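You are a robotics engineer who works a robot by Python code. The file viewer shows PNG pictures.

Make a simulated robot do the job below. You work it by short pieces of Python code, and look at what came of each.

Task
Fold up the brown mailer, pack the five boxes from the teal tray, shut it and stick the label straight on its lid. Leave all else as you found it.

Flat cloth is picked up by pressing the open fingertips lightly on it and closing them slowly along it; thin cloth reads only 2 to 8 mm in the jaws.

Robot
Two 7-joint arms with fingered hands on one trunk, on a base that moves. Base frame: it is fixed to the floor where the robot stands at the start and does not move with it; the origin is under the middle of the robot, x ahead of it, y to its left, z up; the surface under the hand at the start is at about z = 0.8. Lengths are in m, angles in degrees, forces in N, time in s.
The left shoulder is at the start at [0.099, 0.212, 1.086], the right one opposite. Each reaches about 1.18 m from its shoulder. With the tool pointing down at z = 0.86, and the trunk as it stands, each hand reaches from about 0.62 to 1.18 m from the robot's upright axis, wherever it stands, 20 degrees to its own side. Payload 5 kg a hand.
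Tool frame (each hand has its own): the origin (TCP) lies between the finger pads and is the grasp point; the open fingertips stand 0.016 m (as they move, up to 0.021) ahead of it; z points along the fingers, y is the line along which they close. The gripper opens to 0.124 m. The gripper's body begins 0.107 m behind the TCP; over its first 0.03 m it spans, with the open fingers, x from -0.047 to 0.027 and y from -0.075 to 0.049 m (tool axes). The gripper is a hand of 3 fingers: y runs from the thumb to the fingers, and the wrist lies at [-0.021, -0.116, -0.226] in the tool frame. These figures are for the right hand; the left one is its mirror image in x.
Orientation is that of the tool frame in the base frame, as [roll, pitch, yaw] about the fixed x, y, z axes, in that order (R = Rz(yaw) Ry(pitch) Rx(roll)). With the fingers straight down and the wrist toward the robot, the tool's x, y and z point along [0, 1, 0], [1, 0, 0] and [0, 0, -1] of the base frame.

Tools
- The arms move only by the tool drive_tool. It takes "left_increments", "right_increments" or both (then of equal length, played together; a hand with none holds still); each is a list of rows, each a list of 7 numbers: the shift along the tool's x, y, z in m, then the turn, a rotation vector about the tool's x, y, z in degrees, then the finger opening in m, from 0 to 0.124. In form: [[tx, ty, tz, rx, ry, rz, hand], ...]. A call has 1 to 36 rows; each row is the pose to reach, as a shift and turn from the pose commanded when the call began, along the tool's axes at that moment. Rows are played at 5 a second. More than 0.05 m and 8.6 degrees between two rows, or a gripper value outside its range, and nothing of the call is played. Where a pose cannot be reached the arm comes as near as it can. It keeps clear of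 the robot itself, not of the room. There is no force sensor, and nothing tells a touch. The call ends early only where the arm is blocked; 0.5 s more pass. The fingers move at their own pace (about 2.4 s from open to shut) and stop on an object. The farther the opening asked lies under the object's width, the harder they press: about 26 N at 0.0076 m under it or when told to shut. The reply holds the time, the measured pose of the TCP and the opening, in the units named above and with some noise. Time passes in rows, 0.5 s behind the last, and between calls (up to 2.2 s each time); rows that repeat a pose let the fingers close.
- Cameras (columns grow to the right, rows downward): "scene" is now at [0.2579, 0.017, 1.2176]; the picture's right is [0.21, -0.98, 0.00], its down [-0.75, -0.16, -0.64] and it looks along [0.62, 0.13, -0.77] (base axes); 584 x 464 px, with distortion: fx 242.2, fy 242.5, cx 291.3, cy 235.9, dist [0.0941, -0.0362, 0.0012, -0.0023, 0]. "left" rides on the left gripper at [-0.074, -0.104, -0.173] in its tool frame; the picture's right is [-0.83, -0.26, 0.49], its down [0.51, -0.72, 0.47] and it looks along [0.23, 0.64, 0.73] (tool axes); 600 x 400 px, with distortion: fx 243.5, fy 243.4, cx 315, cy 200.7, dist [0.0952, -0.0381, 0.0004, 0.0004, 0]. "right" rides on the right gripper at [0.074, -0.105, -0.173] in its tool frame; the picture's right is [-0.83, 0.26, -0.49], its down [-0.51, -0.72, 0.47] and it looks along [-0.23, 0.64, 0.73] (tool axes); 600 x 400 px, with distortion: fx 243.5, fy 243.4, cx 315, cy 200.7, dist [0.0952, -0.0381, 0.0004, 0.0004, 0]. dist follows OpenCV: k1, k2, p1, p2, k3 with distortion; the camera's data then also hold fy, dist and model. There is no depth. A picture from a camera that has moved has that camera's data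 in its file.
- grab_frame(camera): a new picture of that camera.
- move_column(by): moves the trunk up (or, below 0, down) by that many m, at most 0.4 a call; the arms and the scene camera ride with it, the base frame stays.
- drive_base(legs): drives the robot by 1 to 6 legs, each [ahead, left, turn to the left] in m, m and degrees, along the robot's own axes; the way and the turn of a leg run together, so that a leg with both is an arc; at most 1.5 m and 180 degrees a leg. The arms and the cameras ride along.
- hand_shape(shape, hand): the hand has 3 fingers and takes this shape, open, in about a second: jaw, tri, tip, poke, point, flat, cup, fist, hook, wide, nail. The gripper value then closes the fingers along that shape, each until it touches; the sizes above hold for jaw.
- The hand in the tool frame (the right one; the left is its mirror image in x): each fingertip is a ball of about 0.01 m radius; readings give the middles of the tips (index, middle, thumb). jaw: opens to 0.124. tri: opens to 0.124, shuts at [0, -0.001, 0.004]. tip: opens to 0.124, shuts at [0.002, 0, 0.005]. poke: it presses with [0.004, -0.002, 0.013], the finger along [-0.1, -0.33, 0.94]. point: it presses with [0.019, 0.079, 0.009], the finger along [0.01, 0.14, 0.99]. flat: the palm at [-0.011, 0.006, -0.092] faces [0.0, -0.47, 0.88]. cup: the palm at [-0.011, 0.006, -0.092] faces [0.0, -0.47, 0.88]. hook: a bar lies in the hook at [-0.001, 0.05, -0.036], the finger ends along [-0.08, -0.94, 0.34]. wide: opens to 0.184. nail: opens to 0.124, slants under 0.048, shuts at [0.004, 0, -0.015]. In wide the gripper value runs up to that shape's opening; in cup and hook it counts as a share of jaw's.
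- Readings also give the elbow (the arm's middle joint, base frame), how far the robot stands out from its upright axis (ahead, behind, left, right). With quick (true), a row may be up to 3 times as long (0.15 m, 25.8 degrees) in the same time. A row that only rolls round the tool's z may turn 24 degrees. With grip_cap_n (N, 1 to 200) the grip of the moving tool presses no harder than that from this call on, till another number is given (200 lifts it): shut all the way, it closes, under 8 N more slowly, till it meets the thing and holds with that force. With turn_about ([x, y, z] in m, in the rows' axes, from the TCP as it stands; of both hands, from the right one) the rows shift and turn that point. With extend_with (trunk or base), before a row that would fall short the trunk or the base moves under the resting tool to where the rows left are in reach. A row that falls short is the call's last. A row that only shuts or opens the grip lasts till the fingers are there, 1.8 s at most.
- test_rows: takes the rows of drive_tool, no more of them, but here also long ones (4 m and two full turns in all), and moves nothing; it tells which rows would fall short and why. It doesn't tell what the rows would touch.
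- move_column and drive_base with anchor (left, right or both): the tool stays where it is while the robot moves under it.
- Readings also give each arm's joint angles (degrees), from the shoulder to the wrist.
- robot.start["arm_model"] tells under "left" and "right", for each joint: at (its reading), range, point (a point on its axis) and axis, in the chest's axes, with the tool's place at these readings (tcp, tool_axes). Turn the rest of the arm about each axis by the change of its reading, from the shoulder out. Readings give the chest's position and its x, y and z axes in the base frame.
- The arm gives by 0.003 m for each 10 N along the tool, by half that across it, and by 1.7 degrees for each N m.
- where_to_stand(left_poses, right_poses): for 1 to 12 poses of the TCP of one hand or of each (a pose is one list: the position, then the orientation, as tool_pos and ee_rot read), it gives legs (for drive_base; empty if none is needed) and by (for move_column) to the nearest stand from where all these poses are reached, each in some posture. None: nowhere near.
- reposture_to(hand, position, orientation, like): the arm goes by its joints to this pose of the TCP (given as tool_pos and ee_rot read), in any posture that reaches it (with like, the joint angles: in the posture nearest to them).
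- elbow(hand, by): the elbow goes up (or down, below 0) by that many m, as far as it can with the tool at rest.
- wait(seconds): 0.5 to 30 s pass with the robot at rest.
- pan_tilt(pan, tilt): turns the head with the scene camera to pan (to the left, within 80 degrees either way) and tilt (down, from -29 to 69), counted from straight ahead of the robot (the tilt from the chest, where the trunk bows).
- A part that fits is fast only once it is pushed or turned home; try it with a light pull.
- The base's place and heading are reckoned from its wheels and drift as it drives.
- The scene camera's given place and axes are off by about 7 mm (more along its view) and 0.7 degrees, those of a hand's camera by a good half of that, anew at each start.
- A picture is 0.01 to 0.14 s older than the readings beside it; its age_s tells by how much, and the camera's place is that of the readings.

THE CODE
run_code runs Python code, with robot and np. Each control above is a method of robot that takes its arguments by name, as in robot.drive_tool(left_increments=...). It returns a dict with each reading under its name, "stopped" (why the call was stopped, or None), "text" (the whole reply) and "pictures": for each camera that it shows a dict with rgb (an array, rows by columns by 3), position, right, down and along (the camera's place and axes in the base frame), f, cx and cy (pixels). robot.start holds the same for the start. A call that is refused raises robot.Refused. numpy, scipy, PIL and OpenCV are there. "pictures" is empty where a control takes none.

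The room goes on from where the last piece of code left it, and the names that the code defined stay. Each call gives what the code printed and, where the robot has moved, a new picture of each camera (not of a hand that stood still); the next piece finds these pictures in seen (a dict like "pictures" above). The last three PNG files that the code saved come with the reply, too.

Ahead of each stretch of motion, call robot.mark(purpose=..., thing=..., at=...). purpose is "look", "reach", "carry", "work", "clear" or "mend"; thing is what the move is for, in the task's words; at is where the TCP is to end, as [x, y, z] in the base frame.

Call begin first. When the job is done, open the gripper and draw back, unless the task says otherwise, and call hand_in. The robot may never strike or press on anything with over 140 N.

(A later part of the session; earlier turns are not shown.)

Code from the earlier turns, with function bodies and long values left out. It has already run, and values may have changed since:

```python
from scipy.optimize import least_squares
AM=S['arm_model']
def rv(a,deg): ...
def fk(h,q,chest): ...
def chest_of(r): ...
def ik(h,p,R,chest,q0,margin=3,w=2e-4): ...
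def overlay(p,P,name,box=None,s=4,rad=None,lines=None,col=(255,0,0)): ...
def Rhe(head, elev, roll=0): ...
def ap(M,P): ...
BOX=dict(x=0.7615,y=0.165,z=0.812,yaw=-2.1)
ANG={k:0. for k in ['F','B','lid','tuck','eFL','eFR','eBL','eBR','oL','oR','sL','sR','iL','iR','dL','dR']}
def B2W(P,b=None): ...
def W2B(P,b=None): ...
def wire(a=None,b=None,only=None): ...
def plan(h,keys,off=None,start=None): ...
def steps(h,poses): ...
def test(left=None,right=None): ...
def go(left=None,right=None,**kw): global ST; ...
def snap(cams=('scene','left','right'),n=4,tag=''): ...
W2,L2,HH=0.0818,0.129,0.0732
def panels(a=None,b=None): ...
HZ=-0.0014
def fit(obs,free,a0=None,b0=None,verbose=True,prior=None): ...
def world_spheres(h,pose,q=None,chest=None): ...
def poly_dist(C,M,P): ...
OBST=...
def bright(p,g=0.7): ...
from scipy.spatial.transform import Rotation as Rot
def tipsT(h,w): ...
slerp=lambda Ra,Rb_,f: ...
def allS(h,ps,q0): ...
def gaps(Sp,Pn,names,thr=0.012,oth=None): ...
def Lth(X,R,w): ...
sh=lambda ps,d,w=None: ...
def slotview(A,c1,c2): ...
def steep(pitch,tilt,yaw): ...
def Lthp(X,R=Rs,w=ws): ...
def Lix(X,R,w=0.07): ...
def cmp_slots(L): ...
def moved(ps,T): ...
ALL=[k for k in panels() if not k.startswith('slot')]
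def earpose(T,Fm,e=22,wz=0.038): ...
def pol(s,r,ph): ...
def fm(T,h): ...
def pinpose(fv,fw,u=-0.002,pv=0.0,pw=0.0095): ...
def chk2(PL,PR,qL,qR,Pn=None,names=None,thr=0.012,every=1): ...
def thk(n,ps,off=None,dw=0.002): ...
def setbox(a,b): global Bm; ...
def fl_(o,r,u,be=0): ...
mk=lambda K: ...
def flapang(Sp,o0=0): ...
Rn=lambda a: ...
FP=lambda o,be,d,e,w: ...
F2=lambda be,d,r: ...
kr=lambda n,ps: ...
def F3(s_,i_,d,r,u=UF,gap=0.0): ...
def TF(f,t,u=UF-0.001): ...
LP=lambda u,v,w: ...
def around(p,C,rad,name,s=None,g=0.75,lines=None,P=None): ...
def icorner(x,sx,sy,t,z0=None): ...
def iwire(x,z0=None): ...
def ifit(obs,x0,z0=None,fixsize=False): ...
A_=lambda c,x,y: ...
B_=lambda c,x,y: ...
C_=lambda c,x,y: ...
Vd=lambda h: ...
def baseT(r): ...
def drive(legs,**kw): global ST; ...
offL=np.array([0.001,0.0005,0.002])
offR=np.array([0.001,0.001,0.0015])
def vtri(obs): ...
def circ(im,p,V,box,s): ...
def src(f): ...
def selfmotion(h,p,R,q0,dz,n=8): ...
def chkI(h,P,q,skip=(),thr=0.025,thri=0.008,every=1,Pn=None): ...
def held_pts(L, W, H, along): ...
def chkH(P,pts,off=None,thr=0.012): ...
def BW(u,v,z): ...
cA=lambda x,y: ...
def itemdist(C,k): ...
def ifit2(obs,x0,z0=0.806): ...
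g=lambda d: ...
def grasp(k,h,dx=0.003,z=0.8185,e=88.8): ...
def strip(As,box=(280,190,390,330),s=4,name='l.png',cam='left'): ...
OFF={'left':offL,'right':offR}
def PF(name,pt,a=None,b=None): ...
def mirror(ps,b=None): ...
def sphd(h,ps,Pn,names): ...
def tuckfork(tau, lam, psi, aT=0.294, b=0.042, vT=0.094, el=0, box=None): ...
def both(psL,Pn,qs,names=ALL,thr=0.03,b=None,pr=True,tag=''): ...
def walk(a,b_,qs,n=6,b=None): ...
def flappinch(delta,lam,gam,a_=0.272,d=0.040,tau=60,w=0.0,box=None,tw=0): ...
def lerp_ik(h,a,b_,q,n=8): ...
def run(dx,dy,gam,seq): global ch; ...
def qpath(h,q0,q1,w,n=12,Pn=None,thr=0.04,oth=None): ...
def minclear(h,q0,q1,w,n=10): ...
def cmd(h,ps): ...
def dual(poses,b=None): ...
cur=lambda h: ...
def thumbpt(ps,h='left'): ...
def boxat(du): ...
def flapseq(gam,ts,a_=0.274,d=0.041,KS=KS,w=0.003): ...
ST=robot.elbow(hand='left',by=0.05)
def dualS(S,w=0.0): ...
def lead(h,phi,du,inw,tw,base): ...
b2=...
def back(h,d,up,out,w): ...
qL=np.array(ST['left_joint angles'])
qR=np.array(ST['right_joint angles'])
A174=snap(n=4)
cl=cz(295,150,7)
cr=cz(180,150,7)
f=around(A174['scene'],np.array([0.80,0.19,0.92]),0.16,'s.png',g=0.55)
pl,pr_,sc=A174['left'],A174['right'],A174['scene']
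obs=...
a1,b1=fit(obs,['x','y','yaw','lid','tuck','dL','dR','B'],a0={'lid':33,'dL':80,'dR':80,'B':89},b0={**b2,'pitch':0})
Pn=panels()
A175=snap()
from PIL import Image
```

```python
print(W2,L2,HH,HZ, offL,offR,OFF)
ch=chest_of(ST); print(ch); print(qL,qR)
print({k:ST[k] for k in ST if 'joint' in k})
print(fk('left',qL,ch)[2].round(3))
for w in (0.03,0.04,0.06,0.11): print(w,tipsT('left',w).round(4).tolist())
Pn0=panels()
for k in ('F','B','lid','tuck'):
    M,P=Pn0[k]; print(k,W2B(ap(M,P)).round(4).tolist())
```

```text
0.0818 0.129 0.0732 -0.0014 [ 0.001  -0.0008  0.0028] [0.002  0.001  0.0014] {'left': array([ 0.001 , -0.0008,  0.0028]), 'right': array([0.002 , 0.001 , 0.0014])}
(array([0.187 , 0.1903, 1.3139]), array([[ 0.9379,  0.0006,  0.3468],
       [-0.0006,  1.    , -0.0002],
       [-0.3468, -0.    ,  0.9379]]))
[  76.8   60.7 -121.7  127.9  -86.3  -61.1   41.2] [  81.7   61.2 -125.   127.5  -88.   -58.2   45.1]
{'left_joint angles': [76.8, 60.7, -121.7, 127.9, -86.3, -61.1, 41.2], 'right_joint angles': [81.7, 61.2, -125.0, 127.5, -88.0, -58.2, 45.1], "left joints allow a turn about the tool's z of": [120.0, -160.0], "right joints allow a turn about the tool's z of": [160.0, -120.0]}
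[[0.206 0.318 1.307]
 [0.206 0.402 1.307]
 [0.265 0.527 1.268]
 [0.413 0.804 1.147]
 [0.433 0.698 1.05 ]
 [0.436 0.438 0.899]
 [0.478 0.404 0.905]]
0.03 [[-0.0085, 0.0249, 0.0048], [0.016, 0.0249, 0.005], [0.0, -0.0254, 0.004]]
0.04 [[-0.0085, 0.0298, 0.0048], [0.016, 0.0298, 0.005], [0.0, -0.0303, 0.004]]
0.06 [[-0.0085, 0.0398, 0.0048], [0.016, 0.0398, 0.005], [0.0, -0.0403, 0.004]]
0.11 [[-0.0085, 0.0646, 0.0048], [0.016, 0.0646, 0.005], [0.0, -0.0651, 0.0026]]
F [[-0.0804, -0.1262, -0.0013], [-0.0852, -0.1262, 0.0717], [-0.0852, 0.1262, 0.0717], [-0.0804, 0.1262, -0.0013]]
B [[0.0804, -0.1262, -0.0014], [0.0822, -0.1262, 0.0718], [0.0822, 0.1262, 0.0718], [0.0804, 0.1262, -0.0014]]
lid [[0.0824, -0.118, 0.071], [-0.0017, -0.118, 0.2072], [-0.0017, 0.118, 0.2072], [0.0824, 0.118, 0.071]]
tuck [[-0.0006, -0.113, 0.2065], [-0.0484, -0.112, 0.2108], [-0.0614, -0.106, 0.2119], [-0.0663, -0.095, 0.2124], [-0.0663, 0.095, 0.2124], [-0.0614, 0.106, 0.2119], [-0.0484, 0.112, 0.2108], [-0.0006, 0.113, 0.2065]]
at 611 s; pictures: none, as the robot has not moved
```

```python
def angs(lam,tau): return {'lid':lam+90-ANG['B'],'tuck':tau}
def thumb_on_tuck(lam,tau,el,head,w,b=0.040,vT=0.0,gap=0.0,roll=0):
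    Pn=panels(angs(lam,tau)); MT=Pn['tuck'][0]
    th=ap(MT,np.array([0.315+b,vT,-0.0027-0.0102-gap]))
    R=Rhe(head+BOX['yaw'],el,roll); return [th-R@tipsT('left',w)[2],R,w],Pn
def inlid(ps,Pn,h='left',name='lid'):
    t=tipsT(h,ps[2])@ps[1].T+ps[0]; M=Pn[name][0]; return (t-M[:3,3])@M[:3,:3]
for head in (0,-20,-35):
    print('head',head)
    q=qL.copy()
    for lam,tau,el in [(32,54,62),(45,60,60),(53,75,57),(56,90,54),(58,105,50),(70,105,41)]:
        ps,Pn=thumb_on_tuck(lam,tau,el,head,0.04,vT=0.03)
        Sp,q,e=allS('left',ps,q)
        print(lam,tau,q.round().astype(int),round(e,3),ps[0].round(3),'el',fk('left',q,ch)[2][3].round(2),inlid(ps,Pn)[:2].round(3).tolist(),gaps(Sp,Pn,ALL,0.012))
```

```text
head 0
32 54 [ 75  38 -72 134   1 -96  76] 0.0 [0.79  0.223 1.042] el [0.54 0.67 1.09] [[0.343, 0.021, -0.036], [0.343, 0.046, -0.036]] {'th-tuck': 0}
45 60 [ 71  39 -76 136  -8 -97  79] 0.0 [0.759 0.222 1.007] el [0.52 0.67 1.06] [[0.329, 0.021, -0.03], [0.328, 0.046, -0.03]] {'th-tuck': 0}
53 75 [ 68  39 -80 136 -16 -95  81] 0.0 [0.746 0.222 0.975] el [0.5  0.68 1.05] [[0.315, 0.021, -0.022], [0.315, 0.046, -0.022]] {'in-lid': 9, 'in-tuck': 9, 'mi-lid': 9, 'mi-tuck': 9, 'th-tuck': 0}
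56 90 [ 66  40 -82 134 -22 -93  83] 0.0 [0.747 0.222 0.958] el [0.49 0.68 1.04] [[0.305, 0.021, -0.018], [0.305, 0.046, -0.018]] {'in-lid': 5, 'in-tuck': 8, 'mi-lid': 5, 'mi-tuck': 8, 'th-tuck': 0}
58 105 [ 65  40 -85 132 -29 -92  85] 0.0 [0.751 0.222 0.947] el [0.48 0.68 1.03] [[0.296, 0.021, -0.017], [0.296, 0.046, -0.017]] {'in-lid': 4, 'mi-lid': 4, 'th-tuck': 0}
70 105 [ 62  39 -90 128 -45 -91  91] 0.0 [0.741 0.222 0.916] el [0.47 0.68 1.01] [[0.293, 0.022, -0.016], [0.293, 0.046, -0.016]] {'in-lid': 3, 'mi-lid': 3, 'th-F': 5, 'th-tuck': 0}
head -20
32 54 [ 91  49 -87 135  10 -69  79] 0.0 [0.789 0.214 1.042] el [0.53 0.74 1.19] [[0.346, 0.004, -0.031], [0.341, 0.027, -0.038]] {'th-tuck': 0}
45 60 [ 85  49 -90 137   0 -71  82] 0.0 [0.757 0.214 1.007] el [0.51 0.74 1.17] [[0.333, 0.004, -0.026], [0.327, 0.027, -0.032]] {'th-tuck': 0}
53 75 [ 81  50 -92 137 -11 -70  85] 0.0 [0.745 0.214 0.975] el [0.5  0.74 1.14] [[0.32, 0.005, -0.018], [0.313, 0.028, -0.023]] {'in-lid': 6, 'in-tuck': 6, 'mi-lid': 11, 'mi-tuck': 11, 'th-tuck': 0}
56 90 [ 78  50 -93 135 -18 -69  88] 0.0 [0.746 0.214 0.958] el [0.49 0.74 1.12] [[0.31, 0.005, -0.014], [0.303, 0.028, -0.019]] {'in-lid': 2, 'in-tuck': 3, 'mi-lid': 6, 'mi-tuck': 10, 'th-tuck': 0}
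58 105 [ 75  50 -94 133 -26 -67  91] 0.0 [0.75  0.215 0.947] el [0.48 0.74 1.11] [[0.301, 0.006, -0.014], [0.294, 0.029, -0.018]] {'in-lid': 1, 'in-tuck': 7, 'mi-lid': 5, 'th-tuck': 0}
70 105 [ 69  49 -96 129 -46 -67  99] 0.0 [0.74  0.216 0.916] el [0.46 0.74 1.08] [[0.298, 0.008, -0.014], [0.29, 0.031, -0.017]] {'in-lid': 1, 'in-tuck': 10, 'mi-lid': 4, 'th-F': 5, 'th-tuck': 0}
head -35
32 54 [103  53 -99 132  13 -47  78] 0.0 [0.786 0.209 1.042] el [0.52 0.77 1.26] [[0.351, -0.008, -0.023], [0.343, 0.012, -0.035]] {'th-tuck': 0}
45 60 [  96   55 -100  135    2  -49   82] 0.0 [0.755 0.208 1.007] el [0.5  0.77 1.23] [[0.339, -0.007, -0.02], [0.329, 0.013, -0.03]] {'th-tuck': 0}
53 75 [ 89  55 -99 135 -10 -49  85] 0.0 [0.742 0.209 0.975] el [0.49 0.77 1.19] [[0.326, -0.006, -0.014], [0.315, 0.014, -0.022]] {'in-lid': 5, 'in-tuck': 5, 'mi-lid': 9, 'mi-tuck': 9, 'th-tuck': 0}
56 90 [ 85  55 -99 133 -18 -47  89] 0.0 [0.743 0.209 0.958] el [0.48 0.77 1.17] [[0.317, -0.005, -0.01], [0.305, 0.015, -0.018]] {'in-lid': -3, 'in-tuck': -3, 'mi-lid': 5, 'mi-tuck': 8, 'th-tuck': 0}
58 105 [ 81  55 -97 131 -27 -46  94] 0.0 [0.748 0.21  0.947] el [0.47 0.78 1.15] [[0.308, -0.004, -0.01], [0.296, 0.016, -0.017]] {'in-lid': -3, 'in-tuck': 0, 'mi-lid': 4, 'th-tuck': 0}
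70 105 [ 71  55 -96 127 -51 -46 107] 0.0 [0.738 0.212 0.916] el [0.44 0.77 1.11] [[0.305, 0.0, -0.012], [0.291, 0.02, -0.016]] {'in-lid': -1, 'in-tuck': 3, 'mi-lid': 4, 'th-F': 5, 'th-tuck': 0}
at 611 s; pictures: none, as the robot has not moved
```

```python
print(AM['left']['range'])
def blockpose(el,tilt,w,wt=0.055,vc=0.0,gap=0.0005,head=90):
    R=rv([0,0,1],BOX['yaw'])@rv([0,1,0],tilt)@Rhe(head,el,0)
    MB=panels()['B'][0]
    def pose(x): 
        R2=rv([0,0,1],x[3])@R; return [B2W(np.array(x[:3])),R2,w]
    def f(x):
        p,R2,_=pose(x); t=tipsT('right',w)@R2.T+p; l=(t-MB[:3,3])@MB[:3,:3]; tb=W2B(t); i=np.argmax(l[:2,2])
        return np.array([l[i,2]+0.0127+gap,l[2,2]+0.0129+gap,(tb[i,1]+tb[2,1])/2-vc,(tb[i,2]+tb[2,2])/2-wt])*1e3
    s=least_squares(f,[0.1,0,0.05,0],x_scale=[1e-3]*3+[1]); ps=pose(s.x)
    return ps,W2B(tipsT('right',w)@ps[1].T+ps[0]),s.x
for el,tilt,w in [(90,15,0.11),(85,20,0.11),(80,25,0.11),(75,20,0.11),(85,35,0.11),(70,20,0.07),(60,20,0.03)]:
    ps,tb,x=blockpose(el,tilt,w)
    q=qR.copy()
    q=lerp_ik('right',cur('right'),ps,q,n=12)
    if isinstance(q,tuple): q=q[0]
    q=np.array(q); q=q if q.ndim==1 else q[-1]
    Sp,q,e=allS('right',ps,q)
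    print(el,tilt,w,q.round().astype(int),round(e,3),ps[0].round(3),x[3].round(1),tb.round(3).tolist(),'\n   J',fk('right',q,ch)[2][3:6].round(2).tolist(),gaps(Sp,panels(),ALL,0.04))
```

```text
[[-66.0, 170.0], [-23.0, 147.0], [-147.0, 147.0], [2.0, 144.0], [-164.0, 164.0], [-115.0, 115.0], [-172.0, 172.0]]
90 15 0.11 [ 118   12 -144   65    0   49   96] 0.0 [0.906 0.196 0.86 ] -3.8 [[0.095, 0.065, 0.055], [0.119, 0.063, 0.049], [0.095, -0.065, 0.055]] 
   J [[0.68, -0.1, 1.34], [0.79, -0.05, 1.27], [0.98, 0.08, 1.07]] {'in-B': 1, 'in-lid': 5, 'mi-B': 24, 'mi-lid': 29, 'th-B': 0, 'th-lid': 1}
85 20 0.11 [ 115   12 -144   59    6   57   93] 0.0 [0.906 0.196 0.86 ] -2.2 [[0.095, 0.065, 0.061], [0.118, 0.064, 0.052], [0.095, -0.065, 0.049]] 
   J [[0.68, -0.1, 1.32], [0.8, -0.06, 1.25], [1.0, 0.06, 1.05]] {'in-B': 1, 'in-lid': 4, 'mi-B': 24, 'mi-lid': 28, 'th-B': 0, 'th-lid': 3}
80 25 0.11 [ 110   13 -138   52    4   65   95] 0.0 [0.907 0.195 0.859] 0.3 [[0.095, 0.064, 0.066], [0.117, 0.064, 0.055], [0.095, -0.064, 0.044]] 
   J [[0.68, -0.1, 1.28], [0.8, -0.07, 1.21], [1.02, 0.05, 1.03]] {'in-B': 1, 'in-lid': 2, 'mi-B': 23, 'mi-lid': 26, 'th-floor': 35, 'th-B': 0, 'th-lid': 6, 'th-table': 36}
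75 20 0.11 [ 108   19 -129   58   -3   60   93] 0.0 [0.906 0.195 0.86 ] 1.0 [[0.095, 0.063, 0.071], [0.118, 0.063, 0.063], [0.095, -0.063, 0.039]] 
   J [[0.67, -0.15, 1.26], [0.79, -0.11, 1.2], [1.0, 0.03, 1.03]] {'in-B': 1, 'in-lid': 1, 'mi-B': 24, 'mi-lid': 25, 'th-floor': 30, 'th-B': 0, 'th-lid': 5, 'th-table': 31}
85 35 0.11 [ 106    5 -144   38    7   79  102] 0.0 [0.907 0.196 0.858] -0.8 [[0.095, 0.065, 0.061], [0.115, 0.064, 0.047], [0.095, -0.065, 0.049]] 
   J [[0.68, -0.05, 1.24], [0.81, -0.02, 1.19], [1.05, 0.06, 1.02]] {'in-B': 1, 'in-lid': 5, 'mi-B': 21, 'mi-lid': 29, 'th-B': 0, 'th-lid': 8, 'mi-table': 40}
70 20 0.07 [ 103   22 -118   58   -9   60   94] 0.0 [0.907 0.195 0.86 ] 1.2 [[0.095, 0.042, 0.071], [0.118, 0.043, 0.062], [0.095, -0.042, 0.039]] 
   J [[0.65, -0.17, 1.23], [0.78, -0.13, 1.17], [0.99, 0.01, 1.01]] {'in-B': 1, 'in-lid': 1, 'mi-B': 24, 'mi-lid': 25, 'th-floor': 31, 'th-B': 0, 'th-lid': 4, 'th-table': 32}
60 20 0.03 [ 89  28 -94  58 -23  61  98] 0.0 [0.907 0.194 0.86 ] -0.1 [[0.095, 0.022, 0.068], [0.118, 0.022, 0.059], [0.095, -0.022, 0.042]] 
   J [[0.62, -0.21, 1.15], [0.74, -0.17, 1.09], [0.98, -0.02, 0.98]] {'in-B': 1, 'in-lid': 1, 'mi-B': 24, 'mi-lid': 25, 'th-floor': 33, 'th-B': 0, 'th-lid': 2, 'th-dR': 35, 'th-table': 34}
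at 611 s; pictures: none, as the robot has not moved
```

```python
BL,tb,x=blockpose(78,12,0.10,wt=0.053,vc=0.0,gap=0.001); print(BL[0],tb.round(3),x)
cR=cur('right'); cL=cur('left')
# roll so that both left fingertips meet the lid
for roll in (0,5,10,15,-10):
    ps,Pn=thumb_on_tuck(70,105,41,-18,0.038,vT=0.02,roll=roll); print(roll,inlid(ps,Pn).round(4).tolist())
ang=lambda A,B:np.degrees(Rot.from_matrix(A.T@B).magnitude())
pre,_=thumb_on_tuck(32,54,62,-18,0.04,vT=0.02,gap=0.02,roll=10)
print(ang(cL[1],pre[1]),ang(cR[1],BL[1]))
```

```text
[0.9066 0.1951 0.8586] [[ 0.096  0.059  0.065]
 [ 0.12   0.058  0.06 ]
 [ 0.095 -0.059  0.041]] [ 0.1005 -0.0007  0.0559 -1.8901]
0 [[0.2984, -0.0001, -0.0123], [0.2911, 0.0232, -0.0148], [0.3158, 0.02, 0.0402]]
5 [[0.3002, -0.0047, -0.0109], [0.2922, 0.0181, -0.0153], [0.3158, 0.02, 0.0402]]
10 [[0.3021, -0.0091, -0.0091], [0.2935, 0.013, -0.0155], [0.3158, 0.02, 0.0402]]
15 [[0.3041, -0.0133, -0.0069], [0.2949, 0.0079, -0.0151], [0.3158, 0.02, 0.0402]]
-10 [[0.2952, 0.0095, -0.0139], [0.2894, 0.0333, -0.0125], [0.3158, 0.02, 0.0402]]
91.83484148164375 105.97318174310115
at 611 s; pictures: none, as the robot has not moved
```

```python
HD,RO,VT=-18,-6,0.015
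pre,_=thumb_on_tuck(32,54,62,HD,0.04,vT=VT,gap=0.018,roll=RO)
print(pre[0])
PLa=plan('left',[(9,np.array([0.665,0.275,1.005]),slerp(cL[1],pre[1],0.42),0.035),(8,np.array([0.735,0.225,1.068]),slerp(cL[1],pre[1],0.86),0.04),(5,pre[0],pre[1],0.04)],start=cL)
BLp=[BL[0]+np.array([0.018,0,0.002]),BL[1],BL[2]]
PRa=plan('right',[(7,np.array([0.735,-0.005,0.955]),slerp(cR[1],BL[1],0.36),0.04),(7,np.array([0.875,0.025,0.965]),slerp(cR[1],BL[1],0.76),0.06),(5,np.array([0.938,0.14,0.91]),slerp(cR[1],BL[1],0.96),0.09),(3,BLp[0],BL[1],0.10)],start=cR)
PL=[cmd('left',p) for p in PLa]; PR=[cmd('right',p) for p in PRa]
print(steps('left',PL),steps('right',PR))
q1,q2=chk2(PL,PR,qL,qR,thr=0.035)
test(PL,PR)
```

```text
[0.7914 0.2034 1.0601]
(np.float64(0.015455135531991631), np.float64(6.399758631989182)) (np.float64(0.033836146476425), np.float64(6.516369864815255))
0 L [  77   61 -121  131  -83  -62   42] 0.0 {} R [  85   65 -125  130  -85  -52   49] 0.0 {}
1 L [  77   61 -120  133  -79  -63   42] 0.0 {} R [  89   69 -125  132  -82  -46   52] 0.0 {}
2 L [  77   61 -119  135  -75  -64   43] 0.0 {} R [  92   72 -124  133  -78  -39   56] 0.0 {}
3 L [  78   61 -117  137  -70  -65   44] 0.0 {} R [  96   75 -123  133  -74  -31   59] 0.0 {}
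4 L [  78   60 -116  140  -66  -66   45] 0.0 {} R [  99   77 -122  133  -68  -24   61] 0.0 {}
5 L [  68   61 -104  141  -63  -63   43] 0.002 {} R [ 104   77 -122  132  -60  -17   61] 0.0 {}
6 L [ 53  61 -86 141 -64 -58  43] 0.01 {} R [ 110   76 -125  131  -51  -12   59] 0.0 {}
7 L [ 41  58 -73 141 -64 -55  43] 0.017 {} R [ 119   73 -131  128  -43   -8   60] 0.0 {'mi-tuck': 32}
8 L [ 31  54 -61 141 -65 -50  42] 0.024 {} R [ 125   69 -135  125  -38   -3   64] 0.0 {'in-dR': 29, 'mi-tuck': 19, 'mi-dR': 27}
9 L [ 10  38 -36 141 -59 -34  29] 0.031 {} R [ 128   65 -136  120  -34    3   69] 0.0 {'in-tuck': 26, 'in-dR': 21, 'mi-lid': 23, 'mi-tuck': 12, 'mi-dR': 17}
10 L [ -5   4 -15 141   8 -16 -50] 0.038 {} R [ 129   61 -135  115  -30   10   73] 0.0 {'in-lid': 24, 'in-tuck': 19, 'in-dR': 15, 'mi-lid': 5, 'mi-tuck': 10, 'mi-dR': 8}
11 L [ -4  -3 -15 141   9 -19 -52] 0.044 {} R [ 129   57 -134  109  -26   17   76] 0.0 {'in-lid': 8, 'in-tuck': 13, 'in-dR': 9, 'mi-lid': 15, 'mi-tuck': 17, 'mi-dR': 15}
12 L [ -4 -14 -14 141   8 -23 -55] 0.049 {} R [ 128   53 -133  103  -23   23   79] 0.0 {'in-lid': 11, 'in-tuck': 20, 'in-dR': 11, 'mi-lid': 30, 'mi-dR': 30}
13 L [ -2 -20 -19 141 -14 -30 -39] 0.051 {} R [ 127   49 -132   97  -20   29   81] 0.0 {'in-lid': 18, 'in-dR': 18}
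14 L [ 13 -20 -24 141 -33 -64 -24] 0.048 {} R [ 125   45 -131   91  -18   35   83] 0.0 {'in-lid': 29, 'in-dR': 29}
15 L [ 24 -20 -18 141 -21 -83 -26] 0.037 {'th-tuck': 33} R [ 122   40 -130   85  -15   39   86] 0.0 {}
16 L [ 30  -5 -21 141 -11 -87  -7] 0.024 {'th-tuck': 28} R [ 120   35 -129   78  -13   44   88] 0.0 {}
17 L [ 38  16 -31 141  -4 -86  20] 0.011 {'th-tuck': 24} R [ 117   30 -128   72  -11   48   90] 0.0 {}
18 L [ 37  15 -30 141  -4 -83  21] 0.0 {'th-tuck': 21} R [ 114   27 -127   68  -11   50   91] 0.0 {}
19 L [ 38  14 -29 139  -3 -84  22] 0.0 {'th-tuck': 20} R [ 113   24 -127   65  -10   51   92] 0.0 {'th-B': 30, 'th-lid': 30}
20 L [ 39  13 -28 137  -2 -84  24] 0.0 {'th-tuck': 19} R [ 111   22 -127   63   -9   51   93] 0.0 {'in-B': 29, 'in-lid': 29, 'th-B': 26, 'th-lid': 26}
21 L [ 39  11 -27 135  -1 -84  24] 0.0 {'th-tuck': 16} R [ 109   21 -127   63   -9   50   93] 0.0 {'in-B': 19, 'in-lid': 20, 'th-B': 18, 'th-lid': 18, 'th-table': 35}
left 22 rows, max step [0.015 6.4  ]
right 22 rows, max step [0.034 6.516]
left hand would fall short: row 9, 10, 11, 12, 13, 14, 15, 16, 17, 18, 19 (row 9: joint 4 at its end (1 is at the shoulder); short by 0.013 m and 5.0 degrees; another posture of the arm reaches the last pose; with extend_with the robot looks for a place from which the rows are in reach)
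left fingertips at the last pose, as now bent (base frame): [[0.814, 0.192, 1.068], [0.818, 0.215, 1.067], [0.772, 0.208, 1.046]]
right fingertips at the last pose, as now bent (base frame): [[0.916, 0.221, 0.864], [0.94, 0.222, 0.859], [0.924, 0.173, 0.854]]
at 611 s; pictures: scene
```

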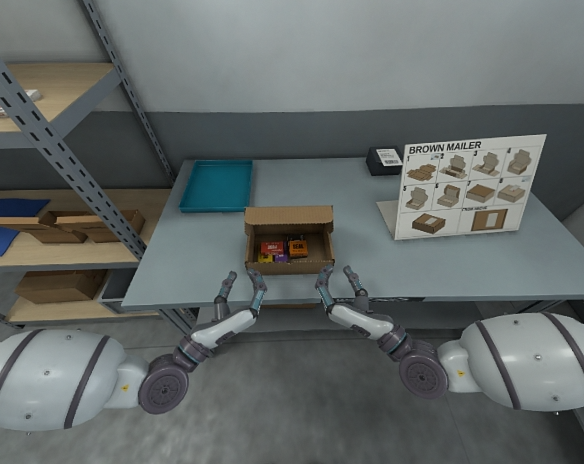

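```python
qpre,e,_=ik('left',pre[0],pre[1],ch,np.array([91,49,-87,135,10,-69,79.])); print(qpre.round(),e)
for f in np.linspace(0,1,9):
    q=qL+(qpre-qL)*f; p,R,J=fk('left',q,ch); Sp=world_spheres('left',[p,R,0.035],q,ch)
    print(round(f,2),p.round(3),round(ang(R,cL[1])),round(ang(R,pre[1])),J[5].round(2),gaps(Sp,panels(),ALL,0.04))
```

```text
[ 91.  45. -85. 135.  10. -79.  84.] 8.610120888266356e-09
0.0 [0.658 0.316 0.905] 0 102 [0.44 0.44 0.9 ] {}
0.12 [0.706 0.314 0.922] 13 89 [0.47 0.41 0.93] {'in-F': 36, 'th-F': 36, 'th-eFL': 38, 'th-oL': 36, 'th-sL': 37}
0.25 [0.744 0.31  0.94 ] 27 76 [0.5  0.39 0.96] {'in-dL': 23, 'mi-tuck': 23, 'mi-dL': 13, 'th-dL': 27}
0.38 [0.774 0.302 0.957] 40 63 [0.53 0.36 0.99] {'in-lid': 28, 'in-tuck': 9, 'in-dL': 25, 'mi-lid': 14, 'mi-tuck': -12, 'mi-dL': 11, 'th-dL': -1, 'pa-tuck': 30}
0.5 [0.795 0.289 0.975] 53 50 [0.55 0.34 1.03] {'in-lid': -2, 'in-tuck': -12, 'in-dL': 34, 'mi-lid': -7, 'mi-tuck': -5, 'mi-dL': 17, 'th-lid': 31, 'th-tuck': 26, 'th-dL': -9, 'pa-tuck': 14}
0.62 [0.807 0.273 0.994] 66 37 [0.57 0.32 1.07] {'in-lid': 2, 'in-tuck': 4, 'mi-lid': 14, 'mi-tuck': 16, 'mi-dL': 36, 'th-lid': 16, 'th-tuck': -4, 'th-dL': 11, 'pa-tuck': 35}
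0.75 [0.81  0.252 1.014] 79 24 [0.58 0.3  1.12] {'in-lid': 18, 'in-tuck': 18, 'mi-lid': 27, 'mi-tuck': 27, 'th-lid': 6, 'th-tuck': -16, 'th-dL': 37}
0.88 [0.805 0.229 1.036] 91 12 [0.59 0.29 1.16] {'in-lid': 31, 'in-tuck': 31, 'mi-lid': 37, 'mi-tuck': 37, 'th-lid': 9, 'th-tuck': -7}
1.0 [0.791 0.203 1.06 ] 103 0 [0.59 0.27 1.2 ] {'th-lid': 37, 'th-tuck': 18}
at 611 s; pictures: none, as the robot has not moved
```

```python
Pn0=panels(); NM=['F','B','lid','tuck','dL','dR','oL','oR','sL','sR']
def mind(h,ps,q,Pn,names=NM,obst=('table','card','cardfoot','rack','disp','tray')):
    Sp=world_spheres(h,ps,q,ch); V=np.vstack(list(Sp.values()))
    d=[(poly_dist(V[:,:3],*Pn[n])-V[:,3]).min() for n in names]+[(OBST[n](V[:,:3])-V[:,3]).min() for n in obst]
    return np.array(d)
def bendpath(h,q0,q1,w0,w1,Pn,clr=0.028,clr1=None,n=12,q4max=139,x0=None,**kw):
    fs=np.linspace(0,1,n+1)
    def Q(x,f): return q0+(q1-q0)*f+np.sin(np.pi*f)*x[:7]+np.sin(2*np.pi*f)*x[7:]
    d1=mind(h,list(fk(h,q1,ch)[:2])+[w1],q1,Pn,**kw).min(); d0=mind(h,list(fk(h,q0,ch)[:2])+[w0],q0,Pn,**kw).min()
    rg=np.array(AM[h]['range']); rg[3,1]=q4max+5
    def res(x):
        o=[];prev=None
        for f in fs:
            q=Q(x,f); p,R,J=fk(h,q,ch)
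            if prev is not None: o+=list((p-prev[0])*12)+list(Rot.from_matrix(prev[1].T@R).as_rotvec()*2)+list((q-prev[2])*0.015)
            prev=(p,R,q)
            if 0<f<1:
                c=min(clr,d1+(1-f)*0.15,d0+f*0.15)
                o+=list(np.maximum(0,c-mind(h,[p,R,w0+(w1-w0)*f],q,Pn,**kw))*150)
                o+=list(np.maximum(0,q-(rg[:,1]-5))*0.5)+list(np.maximum(0,rg[:,0]+5-q)*0.5)
        return np.array(o)
    s=least_squares(res,np.zeros(14) if x0 is None else x0,diff_step=None,x_scale=5,max_nfev=25)
    return (lambda f:Q(s.x,f)),s.x
def rows_q(h,Qf,w0,w1,n):
    out=[]
    for s in np.arange(1,n+1)/n:
        f=0.55*s+0.45*(3*s*s-2*s**3); p,R,_=fk(h,Qf(f),ch); out.append([p,R,w0+(w1-w0)*f])
    return out
import time; t0=time.time()
x0=np.zeros(14); x0[0]=18; x0[1]=5
QLf,xL=bendpath('left',qL.astype(float),qpre,0.03,0.04,Pn0,x0=x0); print(xL.round(1),time.time()-t0)
for f in np.linspace(0,1,11):
    q=QLf(f); p,R,J=fk('left',q,ch); Sp=world_spheres('left',[p,R,0.035],q,ch)
    print(round(f,2),q.round().astype(int),p.round(3),round(ang(R,cL[1])),round(ang(R,pre[1])),J[3].round(2),gaps(Sp,panels(),ALL,0.04))
```

```text
[ 8.9 11.9 -6.3  7.7 -6.2  4.9  7.5 -2.6  1.2 -1.8  0.5 -6.5 -4.6  2.2] 36.22730326652527
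0.0 [  77   61 -122  128  -86  -61   41] [0.658 0.316 0.905] 0 102 [0.41 0.8  1.15] {}
0.1 [  79   63 -121  131  -82  -64   49] [0.674 0.339 0.939] 11 92 [0.4  0.82 1.17] {}
0.2 [  82   66 -120  134  -77  -66   56] [0.692 0.356 0.971] 22 82 [0.4  0.82 1.19] {}
0.3 [  86   67 -117  137  -69  -67   62] [0.715 0.365 1.   ] 32 72 [0.4  0.83 1.2 ] {'in-tuck': 32}
0.4 [  89   66 -114  138  -57  -66   67] [0.742 0.362 1.025] 42 62 [0.41 0.83 1.21] {'in-tuck': 26}
0.5 [  93   65 -110  139  -44  -65   70] [0.768 0.346 1.048] 52 52 [0.43 0.82 1.22] {'in-tuck': 38}
0.6 [  95   62 -105  139  -30  -65   73] [0.788 0.319 1.067] 62 41 [0.45 0.81 1.23] {'th-lid': 37, 'th-tuck': 33}
0.7 [ 96  58 -99 138 -17 -65  75] [0.8   0.287 1.08 ] 72 31 [0.48 0.79 1.23] {'th-lid': 38, 'th-tuck': 34}
0.8 [ 96  54 -94 137  -6 -68  78] [0.803 0.256 1.082] 82 21 [0.51 0.77 1.23] {'th-tuck': 37}
0.9 [ 94  49 -90 136   3 -73  81] [0.8   0.228 1.075] 93 11 [0.53 0.74 1.21] {'th-lid': 39, 'th-tuck': 31}
1.0 [ 91  45 -85 135  10 -79  84] [0.791 0.203 1.06 ] 103 0 [0.55 0.71 1.19] {'th-lid': 37, 'th-tuck': 18}
at 611 s; pictures: none, as the robot has not moved
```

```python
PLa=rows_q('left',QLf,0.03,0.04,22)
PRa=plan('right',[(7,np.array([0.735,-0.015,0.945]),slerp(cR[1],BL[1],0.36),0.035),(7,np.array([0.885,0.005,0.955]),slerp(cR[1],BL[1],0.76),0.05),(5,np.array([0.94,0.13,0.905]),slerp(cR[1],BL[1],0.96),0.09),(3,BLp[0],BL[1],0.10)],start=cR)
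PL=[cmd('left',p) for p in PLa]; PR=[cmd('right',p) for p in PRa]
print(steps('left',PL),steps('right',PR))
q1,q2=chk2(PL,PR,qL,qR,thr=0.04)
test(PL,PR)
```

```text
(np.float64(0.02141028501741433), np.float64(5.8092326650151325)) (np.float64(0.035073389712849075), np.float64(6.516369864815255))
0 L [  77   62 -121  129  -85  -62   43] 0.0 {} R [  85   65 -125  130  -86  -53   49] 0.0 {}
1 L [  78   63 -120  130  -84  -62   46] 0.0 {} R [  88   69 -125  131  -83  -46   53] 0.0 {}
2 L [  78   64 -119  131  -83  -63   49] 0.0 {} R [  92   73 -125  132  -80  -39   58] 0.0 {}
3 L [  79   65 -118  133  -81  -64   52] 0.0 {} R [  95   75 -124  133  -76  -31   61] 0.0 {}
4 L [  79   66 -117  134  -78  -65   55] 0.0 {} R [  99   77 -123  132  -72  -24   64] 0.0 {}
5 L [  80   67 -116  135  -75  -65   58] 0.0 {} R [ 102   78 -122  131  -66  -17   66] 0.0 {}
6 L [  81   67 -114  136  -70  -65   61] 0.0 {'in-tuck': 36} R [ 107   77 -123  130  -58  -11   65] 0.0 {}
7 L [  83   67 -112  137  -65  -65   63] 0.0 {'in-tuck': 28} R [ 115   74 -129  127  -51   -6   66] 0.0 {}
8 L [  85   67 -110  138  -59  -65   65] 0.0 {'in-tuck': 26} R [ 121   70 -132  123  -46   -1   70] 0.0 {'in-dR': 39, 'mi-tuck': 31, 'mi-dR': 36}
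9 L [  87   66 -108  139  -52  -64   67] 0.0 {'in-tuck': 30} R [ 123   67 -131  119  -42    6   75] 0.0 {'in-dR': 34, 'mi-lid': 32, 'mi-tuck': 26, 'mi-dR': 28}
10 L [  89   65 -105  139  -44  -64   69] 0.0 {'in-tuck': 38} R [ 123   63 -129  113  -38   13   78] 0.0 {'in-lid': 35, 'in-tuck': 37, 'in-dR': 29, 'mi-lid': 18, 'mi-tuck': 23, 'mi-dR': 19}
11 L [  91   64 -103  139  -36  -64   70] 0.0 {'th-tuck': 39} R [ 123   59 -127  106  -34   20   80] 0.0 {'in-lid': 26, 'in-tuck': 33, 'in-dR': 26, 'mi-lid': 27, 'mi-tuck': 32, 'mi-dR': 27}
12 L [  93   62 -101  139  -29  -64   72] 0.0 {'th-lid': 36, 'th-tuck': 32} R [ 122   55 -126  100  -30   27   82] 0.0 {'in-lid': 30, 'in-dR': 30}
13 L [ 94  60 -99 139 -22 -65  73] 0.0 {'th-lid': 36, 'th-tuck': 31} R [ 121   51 -125   94  -27   33   84] 0.0 {'in-lid': 36, 'in-dR': 36}
14 L [ 95  57 -98 138 -15 -66  75] 0.0 {'th-lid': 39, 'th-tuck': 35} R [ 120   47 -124   89  -24   38   86] 0.0 {'in-lid': 35, 'in-dR': 35}
15 L [ 96  55 -96 138 -10 -67  77] 0.0 {'th-tuck': 37} R [ 118   42 -124   83  -22   42   89] 0.0 {'in-lid': 40, 'in-dR': 40}
16 L [ 96  53 -95 137  -5 -69  79] 0.0 {'th-tuck': 36} R [ 116   37 -123   76  -20   46   91] 0.0 {'wr-card': 29}
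17 L [ 96  51 -93 137  -1 -71  81] 0.0 {'th-tuck': 33} R [ 113   32 -122   71  -18   49   93] 0.0 {'wr-card': 32}
18 L [ 96  49 -92 136   3 -73  83] 0.0 {'th-lid': 39, 'th-tuck': 29} R [ 111   29 -121   67  -17   51   94] 0.0 {'th-B': 35, 'th-lid': 35, 'th-eBR': 37, 'th-oR': 37, 'th-sR': 40, 'th-iR': 40, 'th-dR': 36}
19 L [ 96  47 -91 136   6 -75  85] 0.0 {'th-lid': 37, 'th-tuck': 25} R [ 110   26 -121   64  -16   52   95] 0.0 {'in-B': 39, 'in-lid': 39, 'th-B': 31, 'th-lid': 31, 'th-eBR': 39, 'th-dR': 36}
20 L [ 96  46 -90 135   9 -77  86] 0.0 {'th-lid': 37, 'th-tuck': 20} R [ 108   24 -121   63  -16   52   96] 0.0 {'in-B': 29, 'in-lid': 29, 'th-B': 26, 'th-lid': 26, 'th-dR': 39}
21 L [ 95  45 -90 135  11 -79  88] 0.0 {'th-lid': 38, 'th-tuck': 16} R [ 107   22 -121   63  -16   51   97] 0.0 {'in-B': 19, 'in-lid': 20, 'th-B': 18, 'th-lid': 18, 'th-table': 35}
left 22 rows, max step [0.021 5.809]
right 22 rows, max step [0.035 6.516]
every row is in reach
left fingertips at the last pose, as now bent (base frame): [[0.814, 0.192, 1.068], [0.818, 0.215, 1.067], [0.772, 0.208, 1.046]]
right fingertips at the last pose, as now bent (base frame): [[0.916, 0.221, 0.864], [0.94, 0.222, 0.859], [0.924, 0.173, 0.854]]
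at 611 s; pictures: scene
```

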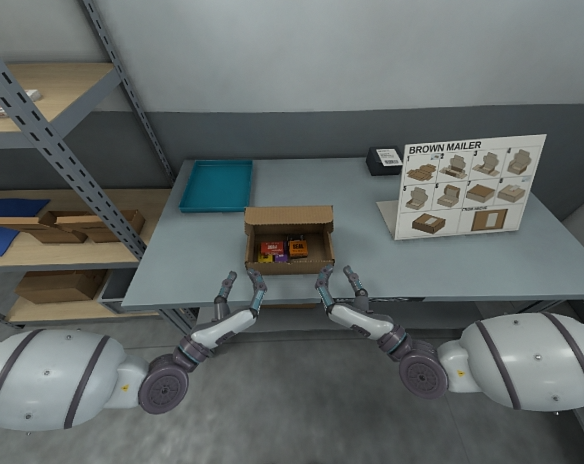

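```python
PRa=plan('right',[(7,np.array([0.735,-0.015,0.94]),slerp(cR[1],BL[1],0.34),0.035),(7,np.array([0.895,0.015,0.945]),slerp(cR[1],BL[1],0.70),0.05),(5,np.array([0.945,0.14,0.90]),slerp(cR[1],BL[1],0.91),0.09),(3,BLp[0],BL[1],0.10)],start=cR)
PR=[cmd('right',p) for p in PRa]
print(steps('right',PR))
q=chkI('right',PR,qR,thr=0.05,thri=0.03)
```

```text
(np.float64(0.03401670400232363), np.float64(5.719222076354129))
0 [85, 65, -126, 130, -86, -53, 49] 0.0 [0.67, 0.048, 0.915] el [0.4, -0.44, 1.19] {}
1 [88, 69, -125, 131, -84, -47, 53] 0.0 [0.677, 0.031, 0.921] el [0.38, -0.46, 1.21] {}
2 [91, 73, -125, 132, -81, -40, 58] 0.0 [0.686, 0.016, 0.926] el [0.36, -0.47, 1.23] {}
3 [95, 75, -124, 132, -78, -33, 62] 0.0 [0.696, 0.003, 0.931] el [0.35, -0.48, 1.25] {}
4 [98, 77, -123, 132, -74, -26, 65] 0.0 [0.708, -0.007, 0.935] el [0.34, -0.48, 1.26] {}
5 [101, 77, -122, 131, -70, -19, 67] 0.0 [0.721, -0.013, 0.938] el [0.34, -0.48, 1.27] {}
6 [105, 77, -122, 129, -63, -13, 68] 0.0 [0.735, -0.015, 0.94] el [0.34, -0.48, 1.27] {}
7 [110, 74, -125, 127, -56, -8, 68] 0.0 [0.752, -0.014, 0.941] el [0.36, -0.47, 1.29] {}
8 [115, 71, -127, 123, -51, -4, 71] 0.0 [0.775, -0.012, 0.942] el [0.39, -0.47, 1.3] {}
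9 [118, 68, -127, 119, -48, 2, 75] 0.0 [0.802, -0.009, 0.943] el [0.42, -0.45, 1.31] {'in-dR': 29, 'mi-tuck': 26, 'mi-dR': 23}
10 [118, 64, -125, 113, -44, 9, 78] 0.0 [0.829, -0.004, 0.944] el [0.44, -0.44, 1.32] {'in-dR': 23, 'mi-lid': 14, 'mi-tuck': 20, 'mi-dR': 14}
11 [118, 60, -123, 107, -40, 15, 80] 0.0 [0.855, 0.001, 0.945] el [0.47, -0.42, 1.32] {'in-lid': 19, 'in-dR': 19, 'mi-lid': 21, 'mi-dR': 21}
12 [117, 56, -121, 102, -36, 22, 82] 0.0 [0.878, 0.008, 0.945] el [0.5, -0.4, 1.32] {'in-lid': 23, 'in-dR': 23}
13 [117, 53, -120, 96, -33, 27, 84] 0.0 [0.895, 0.015, 0.945] el [0.52, -0.38, 1.33] {}
14 [116, 49, -120, 91, -31, 32, 86] 0.0 [0.909, 0.03, 0.942] el [0.54, -0.36, 1.32] {}
15 [115, 44, -119, 86, -28, 36, 89] 0.0 [0.922, 0.054, 0.934] el [0.57, -0.33, 1.32] {}
16 [113, 39, -119, 80, -26, 39, 91] 0.0 [0.934, 0.085, 0.924] el [0.6, -0.3, 1.31] {'wr-card': 45}
17 [111, 34, -118, 75, -24, 43, 93] 0.0 [0.942, 0.115, 0.912] el [0.62, -0.26, 1.3] {'wr-card': 48}
18 [110, 30, -118, 70, -23, 46, 95] 0.0 [0.945, 0.14, 0.9] el [0.63, -0.24, 1.29] {}
19 [108, 27, -118, 67, -21, 48, 96] 0.0 [0.943, 0.16, 0.888] el [0.64, -0.21, 1.28] {}
20 [107, 25, -118, 64, -20, 50, 97] 0.0 [0.936, 0.178, 0.875] el [0.65, -0.19, 1.26] {'th-B': 28, 'th-lid': 28}
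21 [106, 23, -118, 63, -20, 51, 99] 0.0 [0.925, 0.195, 0.861] el [0.66, -0.18, 1.25] {'in-B': 19, 'in-lid': 20, 'th-B': 18, 'th-lid': 18}
at 611 s; pictures: none, as the robot has not moved
```

```python
PRa=plan('right',[(7,np.array([0.735,-0.018,0.94]),slerp(cR[1],BL[1],0.34),0.035),(7,np.array([0.895,0.004,0.945]),slerp(cR[1],BL[1],0.70),0.045),(5,np.array([0.945,0.14,0.90]),slerp(cR[1],BL[1],0.91),0.09),(3,BLp[0],BL[1],0.10)],start=cR)
PR=[cmd('right',p) for p in PRa]
q=qR.copy(); mm=[]
for ps in PRa:
    q,_,_=ik('right',ps[0],ps[1],ch,q); d=mind('right',ps,q,Pn0); mm.append((d[:len(NM)].min(),d[len(NM)+1]))
mm=np.array(mm); print((mm*1e3).round().astype(int).T)
assert mm[:,0].min()>0.016 and mm[:,1].min()>0.035
robot.mark(purpose='reach',thing='lid of the brown mailer',at=[float(v) for v in pre[0]])
r=go(PL,PR)
qL=np.array(ST['left_joint angles']); qR=np.array(ST['right_joint angles']); ch=chest_of(ST)
A176=snap()
W=wire(only=['F','B','lid','tuck','dL','dR','sL','sR'])
overlay(bright(A176['left'],0.75),None,'l.png',None,2,lines=W); overlay(bright(A176['right'],0.75),None,'r.png',None,2,lines=W); overlay(bright(A176['scene'],0.9),None,'s.png',(150,110,450,350),4,lines=None)
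```

```text
[[ 50  49  52  57  62  61  54  44  36  28  20  27  31  39  38  41  47  42  40  36  28  18]
 [269 254 240 226 213 200 189 177 162 147 134 120 112 108  89  60  42  46  63  80  87  91]]
left pos [0.7915 0.2032 1.0615] err mm [ 1.1 -1.   4.2] rot err [-0.3 -0.4  0.4] w 0.0405 jaw q [ 94.  45. -89. 135.  10. -79.  88.] elb [0.56 0.71 1.21]
right pos [0.924  0.1951 0.8623] err mm [1.4 1.  3.1] rot err [ 0.2  0.4 -0.1] w 0.0914 jaw q [ 105.   23. -117.   62.  -21.   52.   99.] elb [ 0.65 -0.18  1.25]
t 615.4 stopped None
["left joints allow a turn about the tool's z of: [80.0, -80.0]", "right joints allow a turn about the tool's z of: [50.0, -60.0]"]
at 615 s; pictures: scene, right, left, l.png, r.png, s.png
```

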